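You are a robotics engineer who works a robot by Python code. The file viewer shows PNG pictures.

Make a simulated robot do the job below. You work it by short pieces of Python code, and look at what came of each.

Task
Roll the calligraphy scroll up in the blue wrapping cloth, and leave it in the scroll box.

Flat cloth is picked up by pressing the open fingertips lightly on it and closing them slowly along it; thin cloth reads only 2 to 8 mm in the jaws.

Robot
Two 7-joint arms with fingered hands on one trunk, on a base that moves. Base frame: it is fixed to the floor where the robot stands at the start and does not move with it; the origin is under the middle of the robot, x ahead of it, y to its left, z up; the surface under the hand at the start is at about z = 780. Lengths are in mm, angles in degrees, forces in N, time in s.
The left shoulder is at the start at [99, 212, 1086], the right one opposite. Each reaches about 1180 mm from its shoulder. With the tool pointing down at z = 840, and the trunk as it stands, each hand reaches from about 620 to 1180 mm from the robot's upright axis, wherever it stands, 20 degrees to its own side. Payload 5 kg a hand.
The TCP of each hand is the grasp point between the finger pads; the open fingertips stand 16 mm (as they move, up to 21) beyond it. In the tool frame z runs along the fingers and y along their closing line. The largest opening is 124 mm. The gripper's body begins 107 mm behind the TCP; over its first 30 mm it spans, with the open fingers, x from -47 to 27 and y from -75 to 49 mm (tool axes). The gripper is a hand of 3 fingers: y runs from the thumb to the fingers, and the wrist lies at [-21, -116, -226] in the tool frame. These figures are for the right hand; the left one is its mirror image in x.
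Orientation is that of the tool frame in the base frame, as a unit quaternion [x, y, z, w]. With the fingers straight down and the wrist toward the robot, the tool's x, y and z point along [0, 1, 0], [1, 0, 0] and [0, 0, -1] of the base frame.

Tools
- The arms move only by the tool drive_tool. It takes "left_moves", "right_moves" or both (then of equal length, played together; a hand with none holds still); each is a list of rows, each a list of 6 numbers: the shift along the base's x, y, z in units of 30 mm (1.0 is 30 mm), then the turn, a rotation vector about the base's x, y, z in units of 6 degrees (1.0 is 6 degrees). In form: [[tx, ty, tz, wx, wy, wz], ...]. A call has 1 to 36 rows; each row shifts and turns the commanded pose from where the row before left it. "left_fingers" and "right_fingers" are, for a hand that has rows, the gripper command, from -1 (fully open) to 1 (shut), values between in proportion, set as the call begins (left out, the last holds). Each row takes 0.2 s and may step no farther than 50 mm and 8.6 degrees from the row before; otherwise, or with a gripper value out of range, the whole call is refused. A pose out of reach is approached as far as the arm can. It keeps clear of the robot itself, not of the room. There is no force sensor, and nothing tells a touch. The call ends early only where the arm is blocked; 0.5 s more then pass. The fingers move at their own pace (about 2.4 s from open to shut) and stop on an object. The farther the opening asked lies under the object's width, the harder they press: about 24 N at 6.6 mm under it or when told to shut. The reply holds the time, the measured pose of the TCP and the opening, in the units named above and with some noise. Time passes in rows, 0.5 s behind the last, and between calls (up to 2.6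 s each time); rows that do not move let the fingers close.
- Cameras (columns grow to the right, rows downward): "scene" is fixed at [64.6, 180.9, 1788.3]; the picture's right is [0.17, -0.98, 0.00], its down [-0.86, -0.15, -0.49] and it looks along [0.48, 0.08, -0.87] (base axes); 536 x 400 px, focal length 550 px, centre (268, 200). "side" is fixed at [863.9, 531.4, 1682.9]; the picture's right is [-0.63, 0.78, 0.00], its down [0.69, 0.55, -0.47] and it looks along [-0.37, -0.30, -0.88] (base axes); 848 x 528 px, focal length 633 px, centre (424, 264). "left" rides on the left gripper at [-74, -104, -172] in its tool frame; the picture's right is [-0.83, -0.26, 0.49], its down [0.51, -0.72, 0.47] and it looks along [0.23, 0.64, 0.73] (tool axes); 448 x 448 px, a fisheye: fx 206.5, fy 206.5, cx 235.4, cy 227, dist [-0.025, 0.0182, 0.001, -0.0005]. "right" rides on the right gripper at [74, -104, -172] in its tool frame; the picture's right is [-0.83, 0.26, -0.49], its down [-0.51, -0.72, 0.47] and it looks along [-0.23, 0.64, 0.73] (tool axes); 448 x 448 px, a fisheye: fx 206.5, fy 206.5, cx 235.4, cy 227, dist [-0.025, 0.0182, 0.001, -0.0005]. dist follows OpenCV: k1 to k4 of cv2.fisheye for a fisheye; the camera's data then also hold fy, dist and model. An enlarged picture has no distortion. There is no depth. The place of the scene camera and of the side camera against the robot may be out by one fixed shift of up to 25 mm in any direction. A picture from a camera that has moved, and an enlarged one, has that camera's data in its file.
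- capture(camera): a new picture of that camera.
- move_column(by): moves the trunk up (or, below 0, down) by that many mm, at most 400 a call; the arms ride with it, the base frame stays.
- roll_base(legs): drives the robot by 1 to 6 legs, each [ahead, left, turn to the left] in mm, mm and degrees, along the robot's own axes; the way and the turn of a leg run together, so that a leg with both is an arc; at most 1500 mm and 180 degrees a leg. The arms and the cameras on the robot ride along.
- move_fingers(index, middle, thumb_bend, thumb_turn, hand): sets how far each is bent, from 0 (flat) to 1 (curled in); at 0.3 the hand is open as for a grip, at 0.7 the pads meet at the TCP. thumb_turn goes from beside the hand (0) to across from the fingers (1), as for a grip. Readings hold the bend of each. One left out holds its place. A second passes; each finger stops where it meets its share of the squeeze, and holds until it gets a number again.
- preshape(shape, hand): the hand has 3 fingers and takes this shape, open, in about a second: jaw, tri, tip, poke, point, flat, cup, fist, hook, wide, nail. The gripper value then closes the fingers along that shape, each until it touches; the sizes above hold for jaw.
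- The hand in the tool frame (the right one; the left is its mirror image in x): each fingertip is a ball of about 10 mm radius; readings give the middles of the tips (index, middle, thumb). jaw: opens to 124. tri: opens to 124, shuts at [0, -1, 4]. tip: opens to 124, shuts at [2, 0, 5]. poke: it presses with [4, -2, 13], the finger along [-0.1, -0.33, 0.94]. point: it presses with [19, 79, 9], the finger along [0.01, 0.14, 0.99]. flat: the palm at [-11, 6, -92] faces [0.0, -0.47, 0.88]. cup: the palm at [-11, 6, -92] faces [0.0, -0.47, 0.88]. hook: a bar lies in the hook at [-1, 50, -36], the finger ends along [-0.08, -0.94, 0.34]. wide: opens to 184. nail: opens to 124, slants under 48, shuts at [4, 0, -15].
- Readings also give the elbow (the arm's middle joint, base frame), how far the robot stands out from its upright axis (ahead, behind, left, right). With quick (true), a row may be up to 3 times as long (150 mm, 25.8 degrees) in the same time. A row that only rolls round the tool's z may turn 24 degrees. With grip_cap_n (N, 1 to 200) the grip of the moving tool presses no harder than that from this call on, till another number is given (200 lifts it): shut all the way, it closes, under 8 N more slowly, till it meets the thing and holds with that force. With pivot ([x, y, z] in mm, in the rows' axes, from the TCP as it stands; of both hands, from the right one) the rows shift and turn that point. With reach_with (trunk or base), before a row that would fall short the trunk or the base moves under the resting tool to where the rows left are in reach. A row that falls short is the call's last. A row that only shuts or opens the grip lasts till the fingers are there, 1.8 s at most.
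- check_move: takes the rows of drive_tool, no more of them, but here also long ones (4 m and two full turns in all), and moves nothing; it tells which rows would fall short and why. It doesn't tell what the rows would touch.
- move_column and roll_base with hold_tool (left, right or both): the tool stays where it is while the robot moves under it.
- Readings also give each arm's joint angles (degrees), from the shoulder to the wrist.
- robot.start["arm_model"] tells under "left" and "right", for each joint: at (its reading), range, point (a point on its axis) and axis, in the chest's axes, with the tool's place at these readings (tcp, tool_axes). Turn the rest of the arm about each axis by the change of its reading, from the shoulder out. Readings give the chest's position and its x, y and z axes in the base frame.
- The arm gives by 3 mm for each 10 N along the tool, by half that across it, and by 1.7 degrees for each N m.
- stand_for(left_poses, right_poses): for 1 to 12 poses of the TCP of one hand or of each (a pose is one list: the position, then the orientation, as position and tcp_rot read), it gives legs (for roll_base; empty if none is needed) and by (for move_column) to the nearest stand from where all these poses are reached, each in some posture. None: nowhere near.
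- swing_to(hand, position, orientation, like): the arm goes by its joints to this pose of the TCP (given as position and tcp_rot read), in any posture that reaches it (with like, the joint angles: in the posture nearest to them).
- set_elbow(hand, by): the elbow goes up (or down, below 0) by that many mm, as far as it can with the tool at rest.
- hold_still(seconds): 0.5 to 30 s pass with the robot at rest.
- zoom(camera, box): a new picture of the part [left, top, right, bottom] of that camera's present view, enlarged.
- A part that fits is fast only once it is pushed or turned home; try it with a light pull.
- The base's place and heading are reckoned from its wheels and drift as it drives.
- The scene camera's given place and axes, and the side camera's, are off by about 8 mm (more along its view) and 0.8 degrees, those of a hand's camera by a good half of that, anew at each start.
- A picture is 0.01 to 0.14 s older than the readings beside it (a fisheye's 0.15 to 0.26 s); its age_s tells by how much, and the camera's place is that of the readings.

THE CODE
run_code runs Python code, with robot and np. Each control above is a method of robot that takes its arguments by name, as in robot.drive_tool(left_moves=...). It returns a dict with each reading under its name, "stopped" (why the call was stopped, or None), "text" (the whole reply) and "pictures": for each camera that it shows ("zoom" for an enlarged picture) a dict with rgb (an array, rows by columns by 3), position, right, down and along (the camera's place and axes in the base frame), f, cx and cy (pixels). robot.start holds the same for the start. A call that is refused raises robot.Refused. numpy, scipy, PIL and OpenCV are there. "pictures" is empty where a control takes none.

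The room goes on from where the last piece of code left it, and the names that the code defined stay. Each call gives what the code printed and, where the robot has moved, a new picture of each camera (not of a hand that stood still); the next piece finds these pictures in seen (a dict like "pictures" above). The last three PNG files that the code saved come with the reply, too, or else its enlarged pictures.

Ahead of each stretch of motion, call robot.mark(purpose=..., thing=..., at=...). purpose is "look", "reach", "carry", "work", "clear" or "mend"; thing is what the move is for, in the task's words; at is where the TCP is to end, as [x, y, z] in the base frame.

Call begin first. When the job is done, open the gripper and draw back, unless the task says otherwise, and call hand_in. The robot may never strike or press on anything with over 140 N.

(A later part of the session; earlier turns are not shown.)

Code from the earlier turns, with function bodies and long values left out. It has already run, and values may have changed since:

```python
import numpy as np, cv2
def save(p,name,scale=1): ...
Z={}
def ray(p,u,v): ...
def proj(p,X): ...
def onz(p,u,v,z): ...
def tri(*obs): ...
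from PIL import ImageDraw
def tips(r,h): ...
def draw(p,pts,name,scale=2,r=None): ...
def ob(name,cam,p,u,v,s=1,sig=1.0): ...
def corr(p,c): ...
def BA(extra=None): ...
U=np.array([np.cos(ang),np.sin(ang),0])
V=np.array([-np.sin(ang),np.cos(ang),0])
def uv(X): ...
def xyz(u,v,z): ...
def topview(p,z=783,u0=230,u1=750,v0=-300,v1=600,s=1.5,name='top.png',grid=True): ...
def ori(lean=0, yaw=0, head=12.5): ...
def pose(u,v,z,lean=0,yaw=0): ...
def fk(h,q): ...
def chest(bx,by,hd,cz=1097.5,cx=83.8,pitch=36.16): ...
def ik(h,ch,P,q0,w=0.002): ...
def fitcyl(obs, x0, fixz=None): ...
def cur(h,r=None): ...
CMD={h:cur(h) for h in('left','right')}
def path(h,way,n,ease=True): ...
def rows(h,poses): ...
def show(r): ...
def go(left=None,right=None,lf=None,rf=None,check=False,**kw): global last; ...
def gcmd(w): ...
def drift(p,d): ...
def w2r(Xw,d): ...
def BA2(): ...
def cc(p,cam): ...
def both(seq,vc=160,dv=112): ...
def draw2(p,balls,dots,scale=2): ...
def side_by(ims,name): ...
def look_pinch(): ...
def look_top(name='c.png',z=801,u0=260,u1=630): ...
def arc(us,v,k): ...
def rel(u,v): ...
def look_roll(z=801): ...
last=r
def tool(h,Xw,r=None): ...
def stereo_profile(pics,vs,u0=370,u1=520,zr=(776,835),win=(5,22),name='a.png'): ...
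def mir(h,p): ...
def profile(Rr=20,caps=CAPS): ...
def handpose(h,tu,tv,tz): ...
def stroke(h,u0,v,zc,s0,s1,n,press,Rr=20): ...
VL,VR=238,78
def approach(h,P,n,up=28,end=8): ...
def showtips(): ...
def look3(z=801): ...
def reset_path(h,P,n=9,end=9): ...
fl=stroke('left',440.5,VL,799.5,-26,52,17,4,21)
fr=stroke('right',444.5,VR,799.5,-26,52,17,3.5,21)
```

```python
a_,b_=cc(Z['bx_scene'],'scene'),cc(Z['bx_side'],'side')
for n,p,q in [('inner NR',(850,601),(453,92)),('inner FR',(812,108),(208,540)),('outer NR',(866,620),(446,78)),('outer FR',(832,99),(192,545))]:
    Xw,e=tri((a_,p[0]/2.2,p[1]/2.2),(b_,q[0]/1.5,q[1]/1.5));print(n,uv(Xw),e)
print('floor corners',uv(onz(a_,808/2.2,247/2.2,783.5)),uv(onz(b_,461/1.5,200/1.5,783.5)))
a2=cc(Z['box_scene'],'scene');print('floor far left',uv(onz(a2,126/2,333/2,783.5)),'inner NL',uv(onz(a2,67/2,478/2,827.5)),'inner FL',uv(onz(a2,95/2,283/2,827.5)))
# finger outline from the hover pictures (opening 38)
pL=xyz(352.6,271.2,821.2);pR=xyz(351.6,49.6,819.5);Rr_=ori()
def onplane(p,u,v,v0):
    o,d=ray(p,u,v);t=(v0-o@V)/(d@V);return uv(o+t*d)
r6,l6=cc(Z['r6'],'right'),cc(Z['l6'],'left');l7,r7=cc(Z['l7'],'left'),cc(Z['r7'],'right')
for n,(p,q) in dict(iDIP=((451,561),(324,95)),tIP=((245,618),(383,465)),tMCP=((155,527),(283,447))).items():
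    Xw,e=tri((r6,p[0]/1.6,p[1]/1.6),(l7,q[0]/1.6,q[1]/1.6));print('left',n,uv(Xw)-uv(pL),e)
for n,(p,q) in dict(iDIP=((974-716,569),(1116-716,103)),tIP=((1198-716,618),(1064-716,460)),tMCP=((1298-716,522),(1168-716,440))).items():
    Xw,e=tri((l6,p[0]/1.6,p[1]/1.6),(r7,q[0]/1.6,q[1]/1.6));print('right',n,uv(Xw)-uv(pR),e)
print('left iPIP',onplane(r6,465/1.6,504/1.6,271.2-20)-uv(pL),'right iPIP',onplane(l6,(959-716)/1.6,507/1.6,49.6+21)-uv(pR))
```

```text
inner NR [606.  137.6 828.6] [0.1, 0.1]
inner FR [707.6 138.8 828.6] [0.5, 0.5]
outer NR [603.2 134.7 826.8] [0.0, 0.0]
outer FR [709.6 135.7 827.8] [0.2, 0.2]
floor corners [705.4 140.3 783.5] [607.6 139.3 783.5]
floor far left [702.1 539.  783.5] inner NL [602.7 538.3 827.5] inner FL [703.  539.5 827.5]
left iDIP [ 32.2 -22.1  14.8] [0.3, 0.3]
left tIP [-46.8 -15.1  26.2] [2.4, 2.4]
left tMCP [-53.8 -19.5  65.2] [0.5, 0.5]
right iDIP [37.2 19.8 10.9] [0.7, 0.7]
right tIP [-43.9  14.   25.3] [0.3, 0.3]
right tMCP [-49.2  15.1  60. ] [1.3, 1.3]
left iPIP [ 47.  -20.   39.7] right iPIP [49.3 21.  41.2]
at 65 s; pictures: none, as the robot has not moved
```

```python
Rg=ori(0,2.0);Rb=ori(0,0.45)
def up(h,dz): p,R=CMD[h];return (p+[0,0,dz],R)
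seq=[(xyz(519,157,872),Rg),(xyz(519,157,810),Rg),(xyz(525,165,880),Rg),(xyz(656,339,885),Rb),(xyz(656,339,822),Rb),(xyz(656,339,900),Rb)]
parkR=(xyz(400,-90,925),ori(5,10));parkL=(xyz(400,600,925),ori(5,-10))
print('LEFT grips');go([up('left',45)]+seq,[up('right',45)]+[parkR]*6,check=True)
print('RIGHT grips');go([up('left',45)]+[parkL]*6,[up('right',45)]+seq,check=True)
c=np.array(last['chest position']);ch=(c,np.array(last['chest axes']).T)
for h in ('left','right'):
    q=np.array(last[h+'_joint angles'])
    for p,R in seq:
        q,e,pts=ik(h,ch,list(p)+list(R.as_quat()),q,w=0.1);print(h,uv(p),q.round(),round(e,1),'elbow',uv(pts[3]).round())
```

```text
LEFT grips
left_moves max step 217.8577517555894 32.44819014573797
right_moves max step 203.9448146240646 20.78319666591363
left hand would fall short: row 2, 3, 4, 5, 6, 7 (row 2: joint 2 at its end (1 is at the shoulder); short by 63.0 mm and 12.0 degrees; another posture of the arm reaches the last pose; with reach_with the robot looks for a place from which the rows are in reach)
left fingertips at the last pose, as now bent (base frame): [[685.0, 484.0, 931.0], [690.0, 517.0, 925.0], [644.0, 438.0, 959.0]]
right fingertips at the last pose, as now bent (base frame): [[513.0, 59.0, 964.0], [536.0, 35.0, 958.0], [451.0, 71.0, 987.0]]
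RIGHT grips
left_moves max step 358.4131985668789 20.783196665913625
right_moves max step 217.8577517555894 29.649004181834034
every row is in reach
left fingertips at the last pose, as now bent (base frame): [[375.0, 661.0, 966.0], [387.0, 693.0, 961.0], [325.0, 624.0, 990.0]]
right fingertips at the last pose, as now bent (base frame): [[681.0, 516.0, 929.0], [700.0, 488.0, 922.0], [625.0, 539.0, 956.0]]
left [519. 157. 872.] [-55. 147.  90. 101.  52. -66.  77.] 56.6 elbow [ 170.  651. 1083.]
left [519. 157. 810.] [-60. 147.  90. 100.  47. -64.  78.] 57.7 elbow [ 168.  651. 1042.]
left [525. 165. 880.] [-54. 147.  90. 100.  53. -66.  76.] 53.7 elbow [ 170.  651. 1088.]
left [656. 339. 885.] [-53. 147.  90.  76.  63. -61.  50.] 18.6 elbow [ 170.  651. 1096.]
left [656. 339. 822.] [-57. 147.  90.  75.  59. -58.  52.] 19.3 elbow [ 169.  651. 1062.]
left [656. 339. 900.] [-52. 147.  90.  76.  64. -61.  50.] 18.8 elbow [ 170.  651. 1104.]
right [519. 157. 872.] [106.  30. -62.  96.  44. -88.  53.] 0.2 elbow [ 160. -212.  960.]
right [519. 157. 810.] [103.  30. -64.  96.  41. -83.  54.] 0.0 elbow [ 149. -215.  932.]
right [525. 165. 880.] [108.  29. -62.  95.  44. -88.  53.] 0.0 elbow [ 167. -204.  968.]
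right [656. 339. 885.] [117.   1. -66.  54.  41. -77.  47.] 0.3 elbow [ 224.   18. 1025.]
right [656. 339. 822.] [113.   2. -68.  53.  39. -74.  49.] 0.0 elbow [218.  17. 993.]
right [656. 339. 900.] [118.   1. -66.  53.  42. -78.  47.] 0.0 elbow [ 225.   19. 1034.]
at 65 s; pictures: scene, left, side
```

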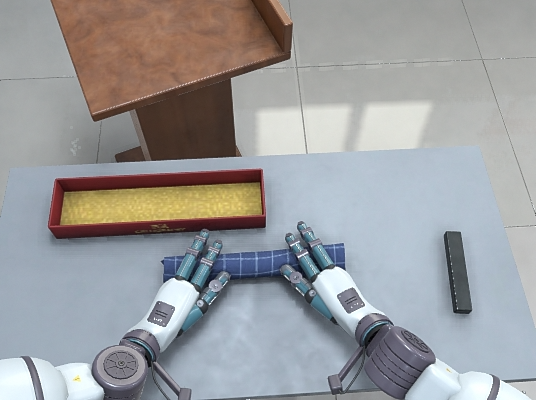

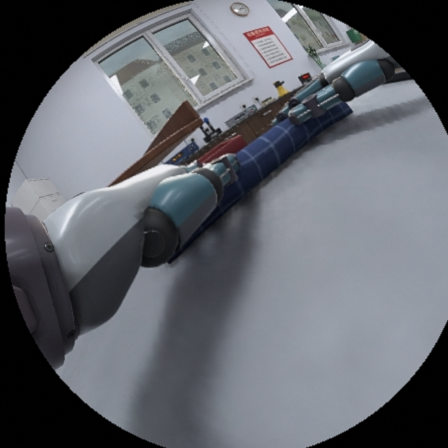

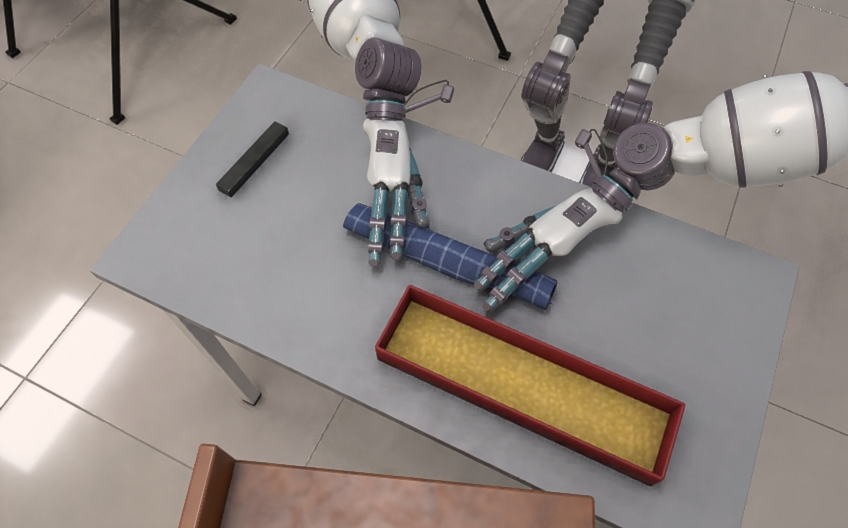

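```python
parkL=(xyz(340,540,905),ori(8,-10))
def upv(h,dz,du=0): p,R=CMD[h];return (p+[0,0,dz]+du*U,R)
pl=path('left',[upv('left',42),(xyz(420,380,860),ori(15,-17)),parkL],13)
pr=path('right',[upv('right',42),(xyz(500,105,850),ori(8,9)),(xyz(519,157,868),Rg)],13)
go(pl,pr,check=True)
robot.mark(purpose='reach',thing='rolled-up scroll',at=[float(a) for a in xyz(519,157,811)])
r=go(pl,pr)
last=robot.preshape(shape='jaw',hand='right');show(last)
pp=look3()
Z['r8']=robot.zoom(camera='right',box=[90,170,330,410])['pictures']['zoom'];save(Z['r8'],'b.png',2)
```

```text
left_moves max step 41.018931905224676 2.783841837029764
right_moves max step 22.704383042828535 4.859780565018217
every row is in reach
left fingertips at the last pose, as now bent (base frame): [[328.0, 589.0, 952.0], [339.0, 621.0, 948.0], [276.0, 552.0, 973.0]]
right fingertips at the last pose, as now bent (base frame): [[586.0, 312.0, 897.0], [605.0, 285.0, 890.0], [529.0, 333.0, 924.0]]
t 68.6 stopped None
left uvz [338.6 539.5 906.3] cmd [340. 540. 905.] rot [ -0.7  -8.3 -10. ] w 118.8 bend [0.0, 0.0, 0.7, 0.0] q [-2.4, 106.4, 35.9, 126.9, 62.5, -46.1, 53.5]
right uvz [521.6 158.  867.9] cmd [519. 157. 868.] rot [ 0.2 -0.1  1.6] w 0.0 bend [0.0, 0.0, 0.7, 0.0] q [106.3, 29.5, -61.5, 96.0, 43.3, -87.5, 53.1]
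t 69.5 stopped None
left uvz [338.3 539.8 906.3] cmd [340. 540. 905.] rot [ -0.8  -8.2 -10. ] w 118.8 bend [0.0, 0.0, 0.7, 0.0] q [-2.4, 106.4, 35.9, 126.9, 62.5, -46.2, 53.6]
right uvz [521.2 158.3 867.9] cmd [519. 157. 868.] rot [ 0.2 -0.1  1.6] w 117.2 bend [0.29, 0.28, 0.32, 0.88] q [106.3, 29.6, -61.5, 96.0, 43.3, -87.4, 53.0]
at 70 s; pictures: scene, right, left, side, c.png, a.png, b.png
```

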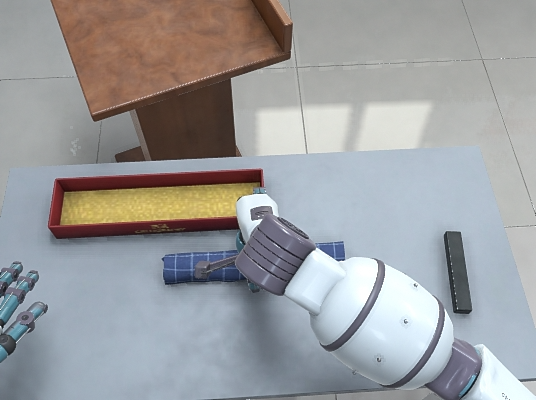

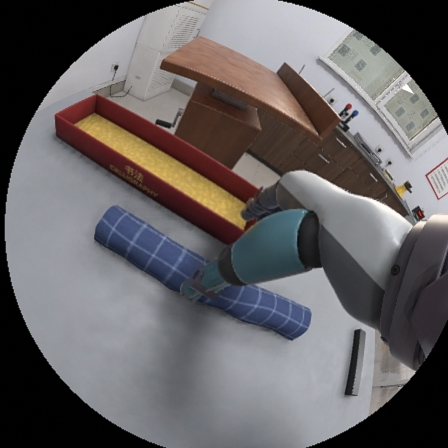

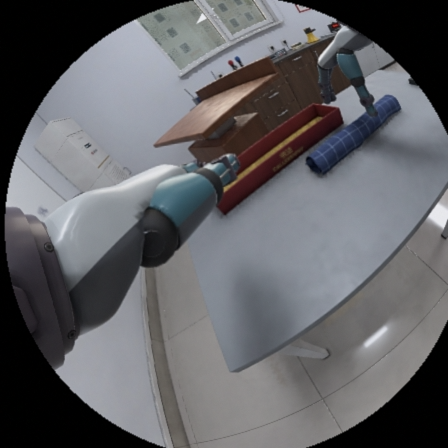

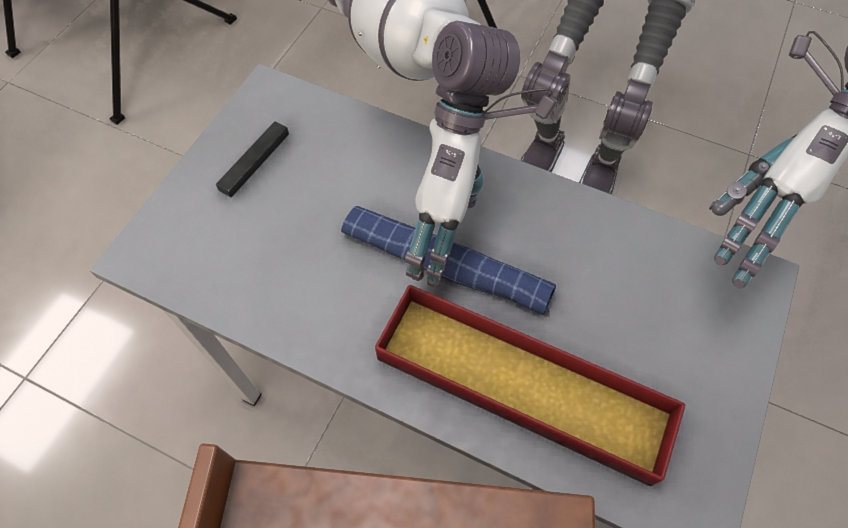

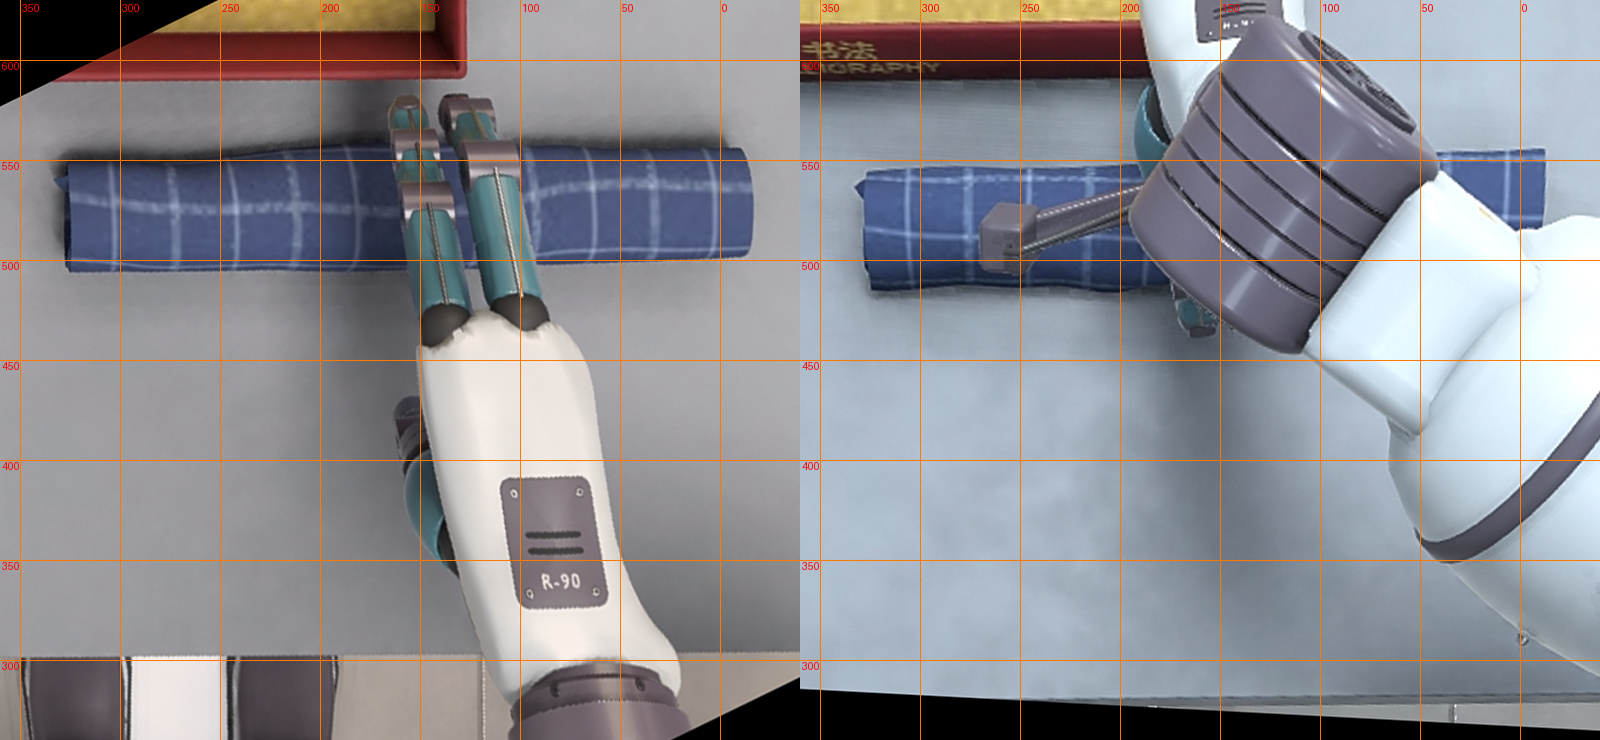

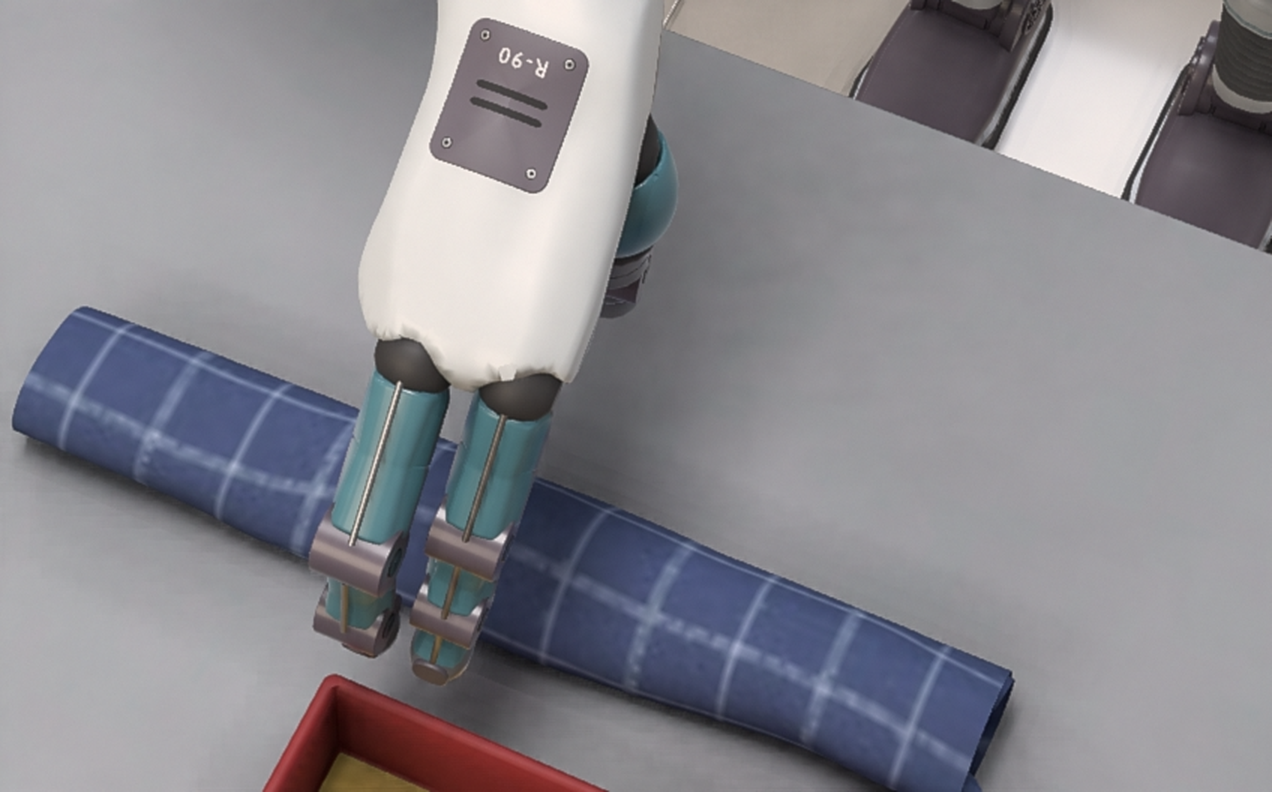

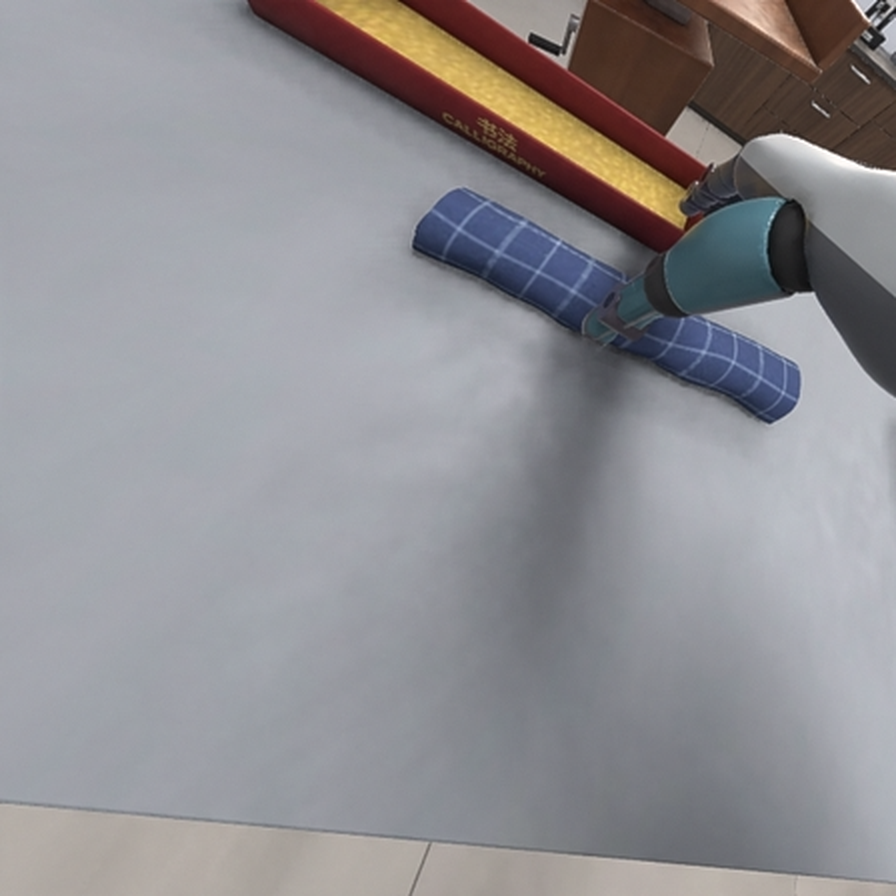

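```python
Z['l9']=robot.zoom(camera='left',box=[292,135,352,195])['pictures']['zoom']
p=cc(Z['l9'],'left')
im=draw2(p,[],[],2);d=ImageDraw.Draw(im)
for uu in (510,520,530):
    d.line([tuple(proj(p,xyz(uu,301,z))*2) for z in (780,820)],fill=(255,255,0))
d.line([tuple(proj(p,xyz(uu,301,800))*2) for uu in (500,540)],fill=(255,255,0))
im.save('b.png')
a,b,c,d_,e=pp
stereo_profile([cc(e,'side'),cc(Z['r8'],'right')],[260,215,60],u0=470,u1=580,win=(4,20),name='a.png')
```

```text
at 70 s; pictures: b.png, a.png
```

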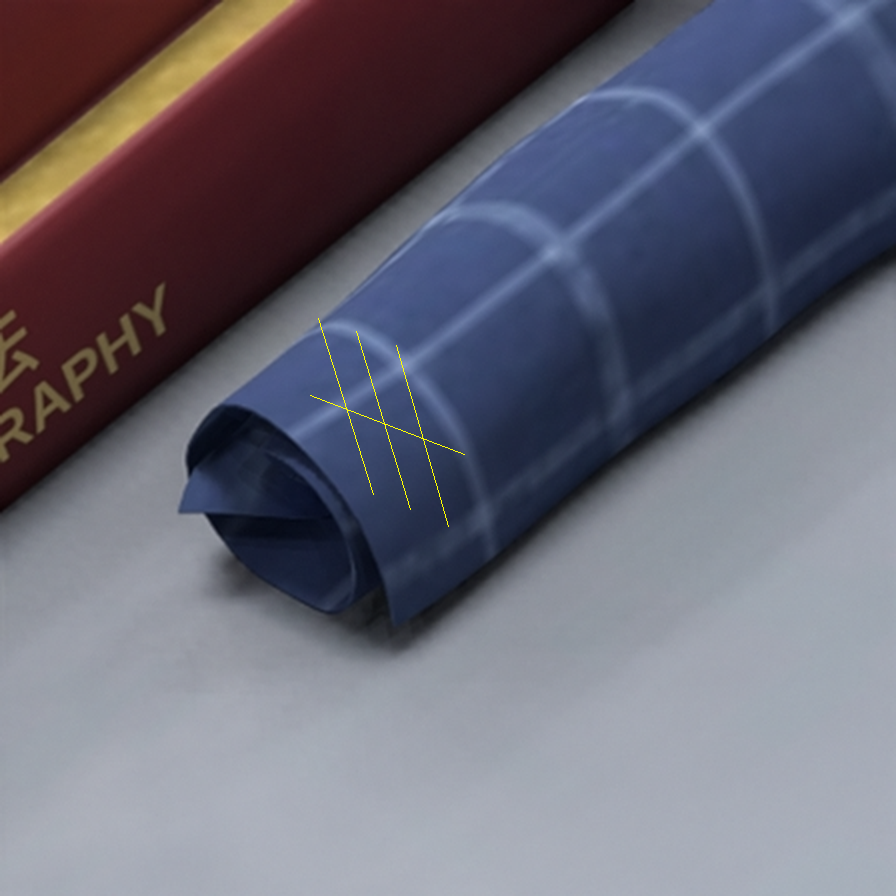

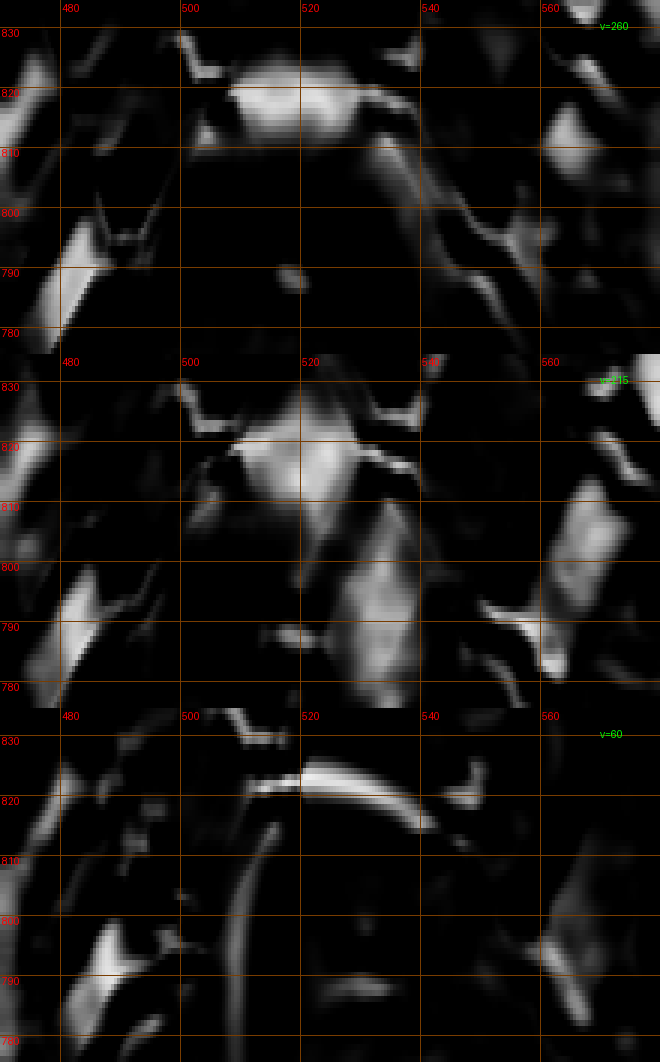

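```python
CMD['right']=cur('right');Rg=ori(0,1.7)
zs=[866,862,856,846,834,823,815,811,809.5]
pr=[(xyz(521.2+(524-521.2)*min(1,(i+1)/4),159,z),Rg) for i,z in enumerate(zs)]
robot.mark(purpose='reach',thing='rolled-up scroll',at=[float(a) for a in pr[-1][0]])
r=go(None,pr,rf=gcmd(72))
r=go(None,[pr[-1]],rf=1,grip_cap_n=18);showtips()
Z['r10']=robot.zoom(camera='right',box=[105,155,335,385])['pictures']['zoom'];save(Z['r10'],'b.png',2)
Z['l10']=robot.zoom(camera='left',box=[295,75,405,185])['pictures']['zoom'];save(Z['l10'],'c.png',2)
e=robot.zoom(camera='side',box=[325,170,595,340])['pictures']['zoom'];save(e,'a.png',1.5)
```

```text
t 71.7 stopped None
left uvz [338.3 539.8 906.4] cmd [340. 540. 905.] rot [ -0.8  -8.2 -10. ] w 118.8 bend [0.0, 0.0, 0.7, 0.0] q [-2.5, 106.4, 35.9, 126.9, 62.4, -46.1, 53.6]
right uvz [525.9 159.1 807.5] cmd [524.  159.  809.5] rot [-0.1 -0.1  1.6] w 71.9 bend [0.47, 0.47, 0.47, 0.99] q [102.8, 29.7, -63.7, 94.9, 40.0, -83.5, 53.8]
t 73.2 stopped None
left uvz [338.3 539.8 906.3] cmd [340. 540. 905.] rot [ -0.8  -8.2 -10. ] w 118.8 bend [0.0, 0.0, 0.7, 0.0] q [-2.5, 106.5, 35.9, 126.9, 62.4, -46.1, 53.7]
right uvz [525.7 159.3 807.5] cmd [524.  159.  809.5] rot [-0.1 -0.1  1.7] w 34.3 bend [0.6, 0.6, 0.56, 1.0] q [102.8, 29.7, -63.7, 94.9, 40.0, -83.4, 53.8]
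left tips [[446.1, 503.6, 953.9], [465.7, 532.8, 948.8], [388.7, 479.3, 974.0]] [[-17.0, 118.0, -31.1], [15.2, 131.4, -24.1], [-50.9, 69.1, -58.4]]
right tips [[551.1, 167.7, 801.2], [551.6, 144.0, 801.2], [492.1, 158.5, 803.8]] [[7.7, 25.6, 6.3], [-16.0, 25.4, 6.4], [0.2, -33.7, 3.7]]
at 74 s; pictures: scene, right, side, b.png, c.png, a.png
```

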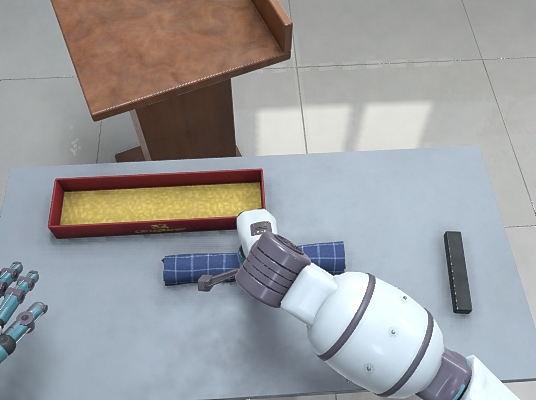

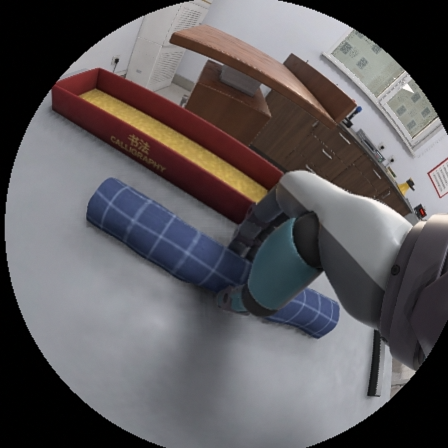

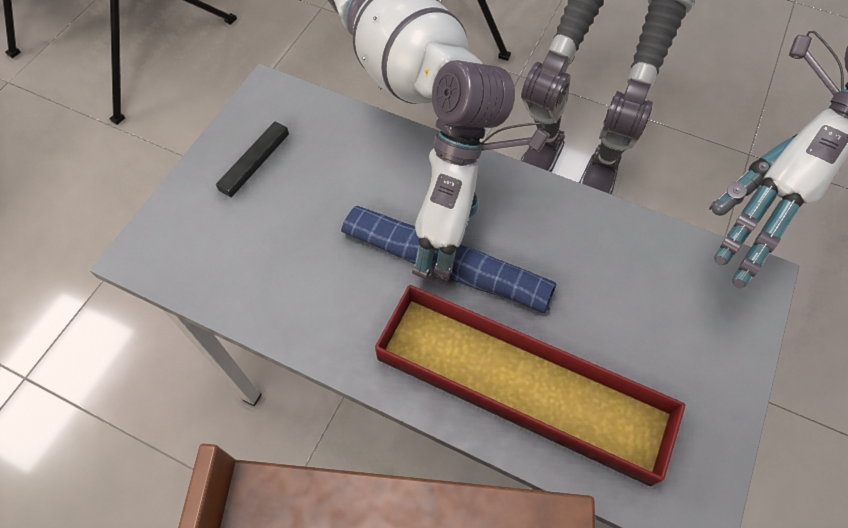

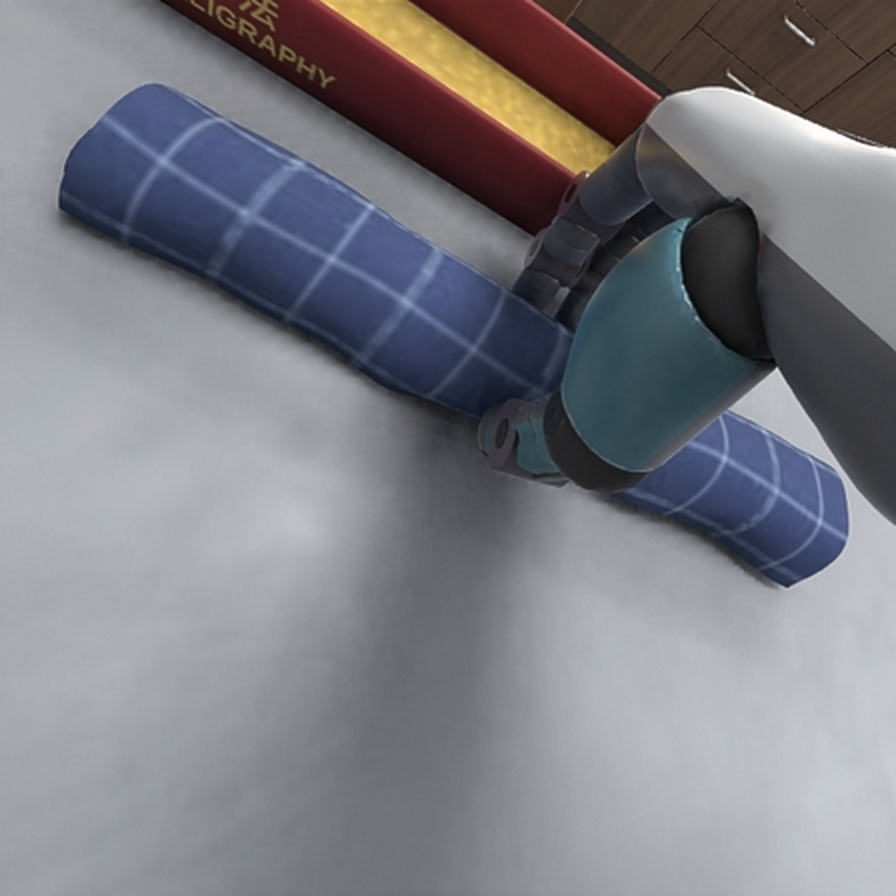

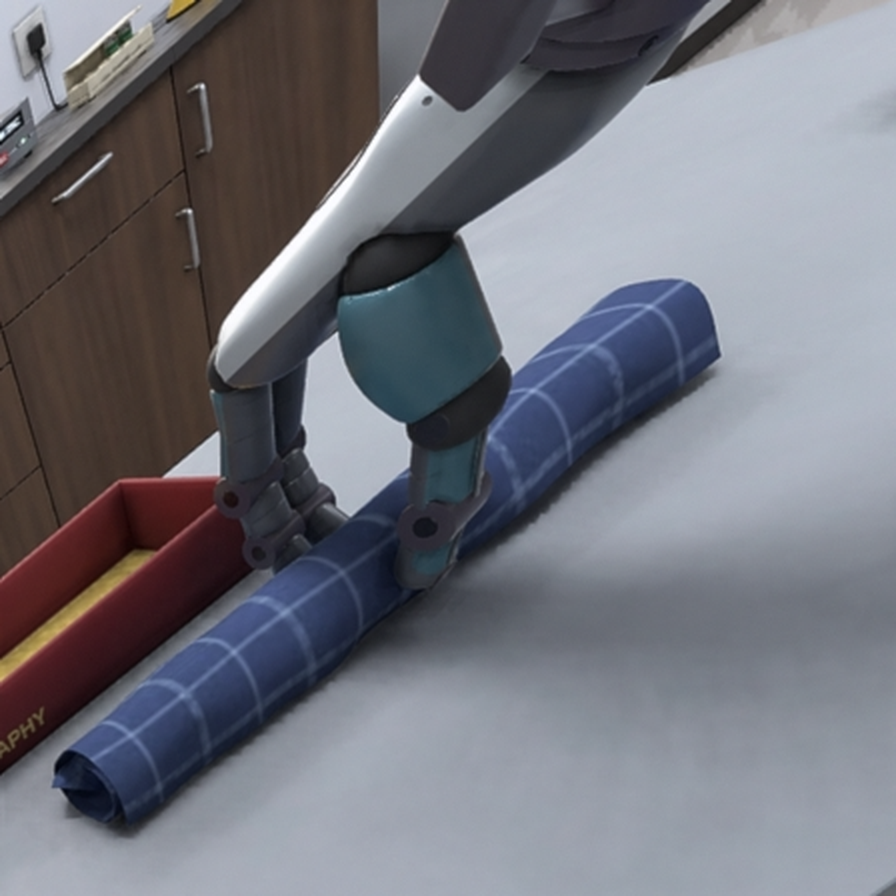

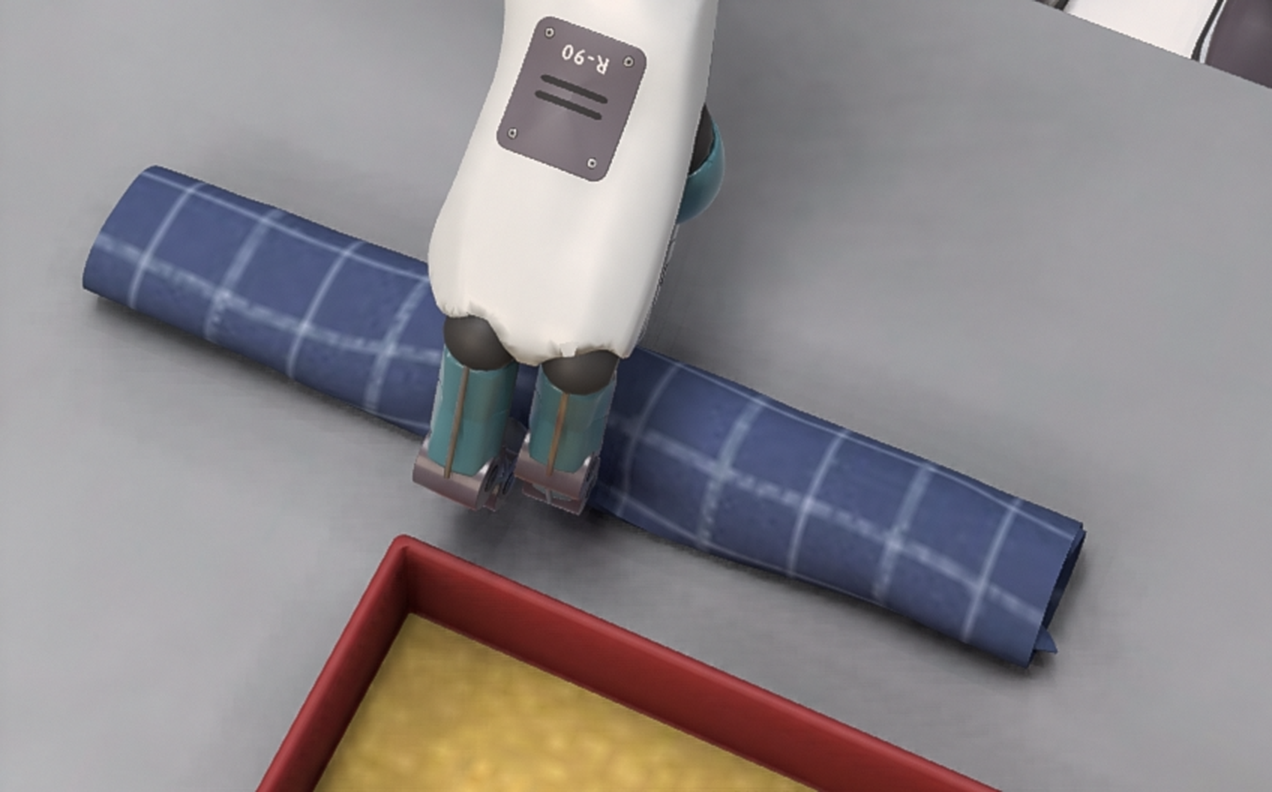

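```python
CMD['right']=cur('right')
Rb=ori(0,0.45)
pr=path('right',[(xyz(526,161,850),Rg),(xyz(550,195,888),ori(0,1.4)),(xyz(640,320,892),ori(0,0.6)),(xyz(655.5,341.5,868),Rb)],20)
go(None,pr,check=True)
robot.mark(purpose='carry',thing='rolled-up scroll',at=[float(a) for a in xyz(656,341.5,822)])
r=go(None,pr);showtips()
def look_box():
    Z['r11']=robot.zoom(camera='right',box=[75,125,365,415])['pictures']['zoom'];save(Z['r11'],'b.png',2)
    Z['l11']=robot.zoom(camera='left',box=[210,80,340,210])['pictures']['zoom'];save(Z['l11'],'c.png',2)
    Z['s11']=robot.zoom(camera='side',box=[355,275,700,490])['pictures']['zoom'];save(Z['s11'],'a.png',1.5)
look_box()
```

```text
right_moves max step 19.65155459727946 0.1135570038609541
every row is in reach
right fingertips at the last pose, as now bent (base frame): [[584.0, 488.0, 863.0], [589.0, 465.0, 863.0], [529.0, 466.0, 864.0]]
t 81.6 stopped None
left uvz [338.3 539.8 906.3] cmd [340. 540. 905.] rot [ -0.9  -8.1 -10. ] w 118.8 bend [0.0, 0.0, 0.7, 0.0] q [-2.7, 106.5, 35.8, 126.8, 62.2, -46.0, 53.8]
right uvz [654.2 340.8 868.3] cmd [655.5 341.5 868. ] rot [0.  0.  0.8] w 0.1 bend [0.71, 0.72, 0.68, 1.0] q [114.9, 1.4, -64.9, 54.6, 39.1, -77.1, 46.9]
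left tips [[446.2, 503.7, 953.8], [465.8, 532.9, 948.6], [388.8, 479.4, 974.0]] [[-17.0, 118.0, -31.1], [15.2, 131.4, -24.1], [-50.9, 69.1, -58.4]]
right tips [[657.8, 350.6, 863.8], [655.0, 325.3, 864.6], [643.2, 341.0, 865.6]] [[9.8, 3.8, 4.5], [-15.5, 0.6, 3.7], [0.4, -11.0, 2.7]]
at 82 s; pictures: scene, right, side, b.png, c.png, a.png
```

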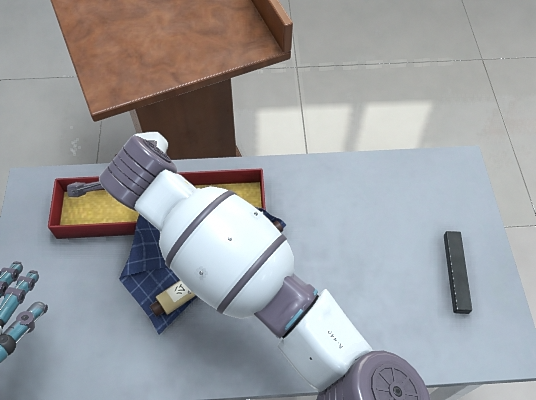

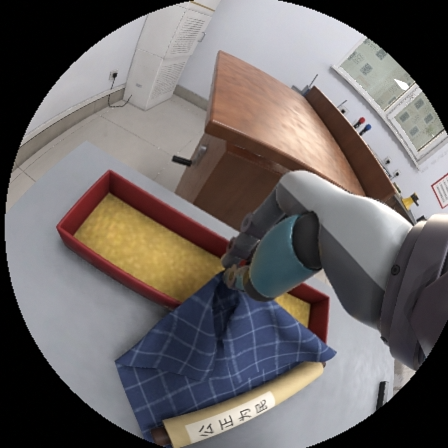

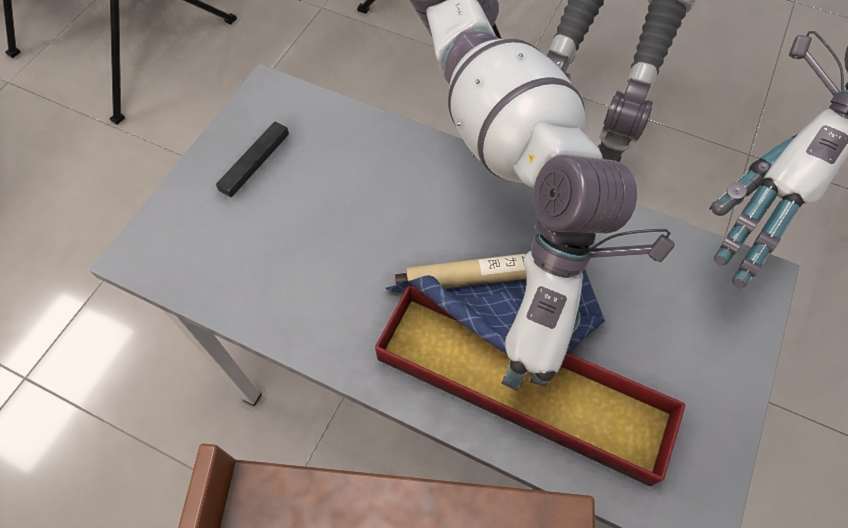

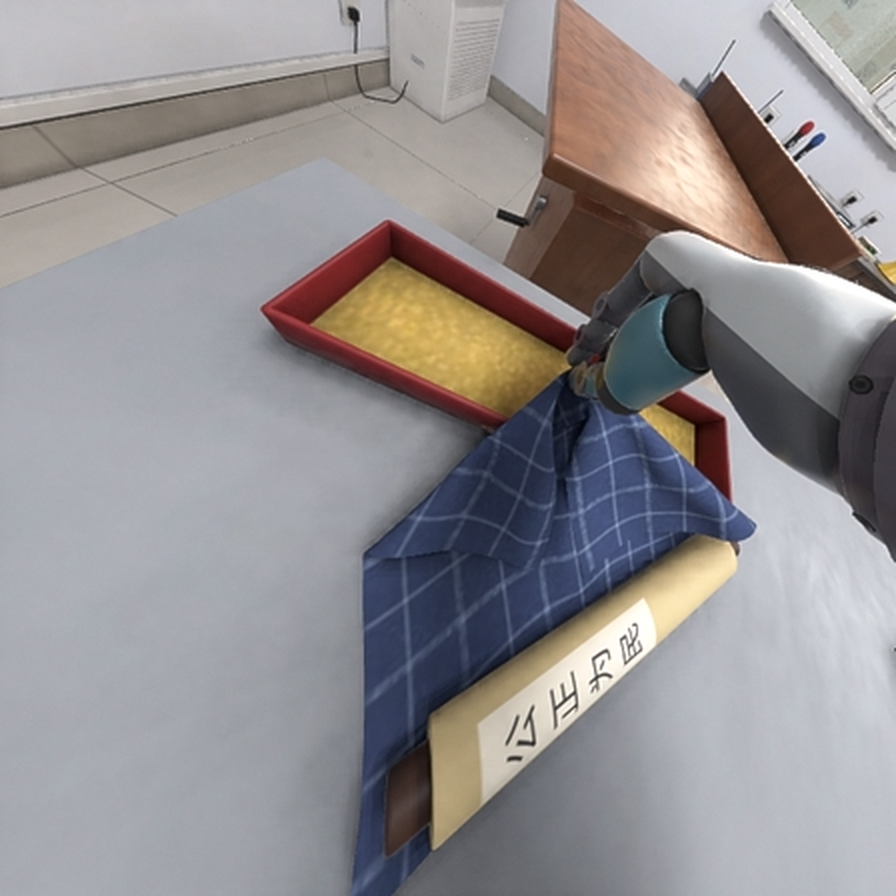

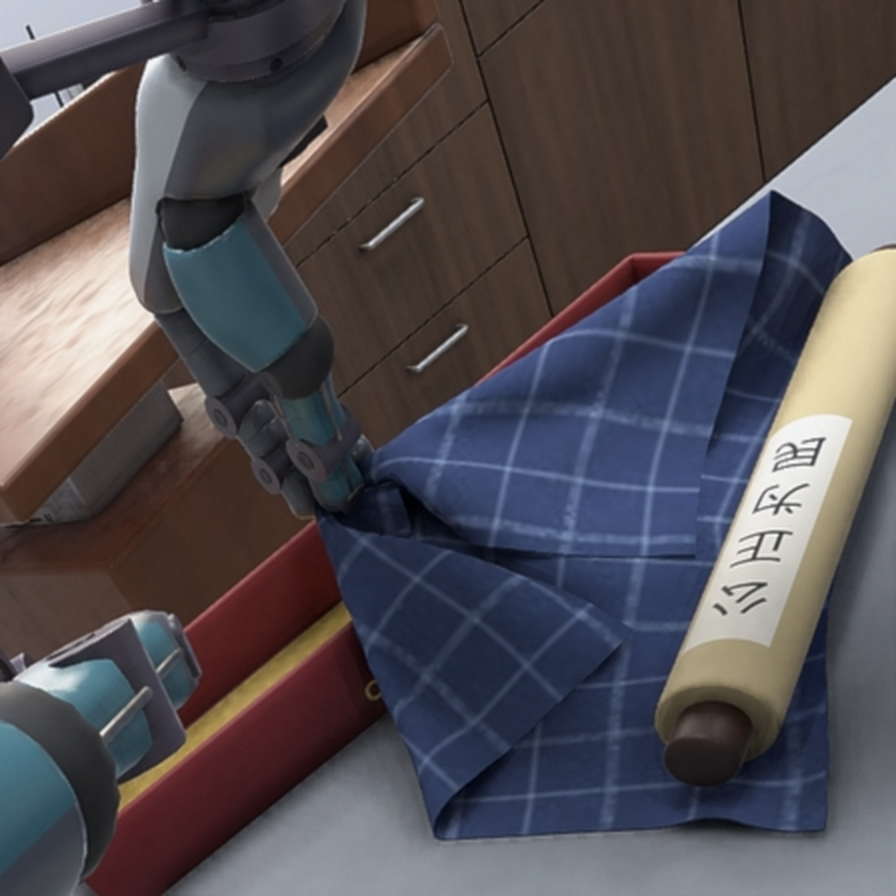

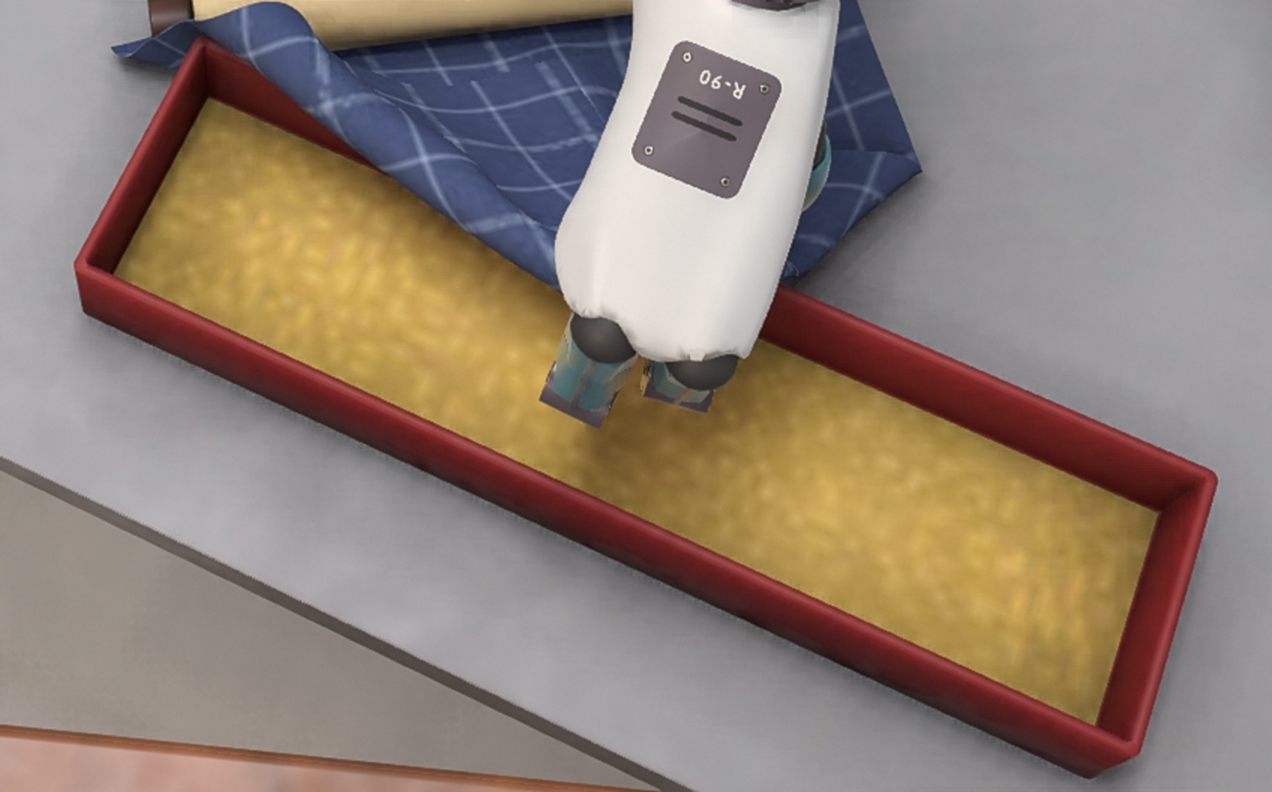

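```python
Z['m_r']=robot.capture(camera='right')['pictures']['right']
Z['m_l']=robot.zoom(camera='left',box=[225,110,395,280])['pictures']['zoom']
Z['m_s']=robot.zoom(camera='side',box=[365,215,635,385])['pictures']['zoom']
Z['m_c']=robot.zoom(camera='scene',box=[100,180,320,345])['pictures']['zoom']
kw=dict(u0=380,u1=720,v0=80,v1=460,s=2,name=None)
side_by([topview(cc(Z['m_r'],'right'),z=781,**kw),topview(cc(Z['m_c'],'scene'),z=781,**kw)],'a.png')
side_by([draw2(Z['m_l'],[],[],1.7),draw2(Z['m_c'],[],[],1.7)],'b.png');save(Z['m_s'],'c.png',1.5)
```

```text
at 82 s; pictures: a.png, b.png, c.png
```

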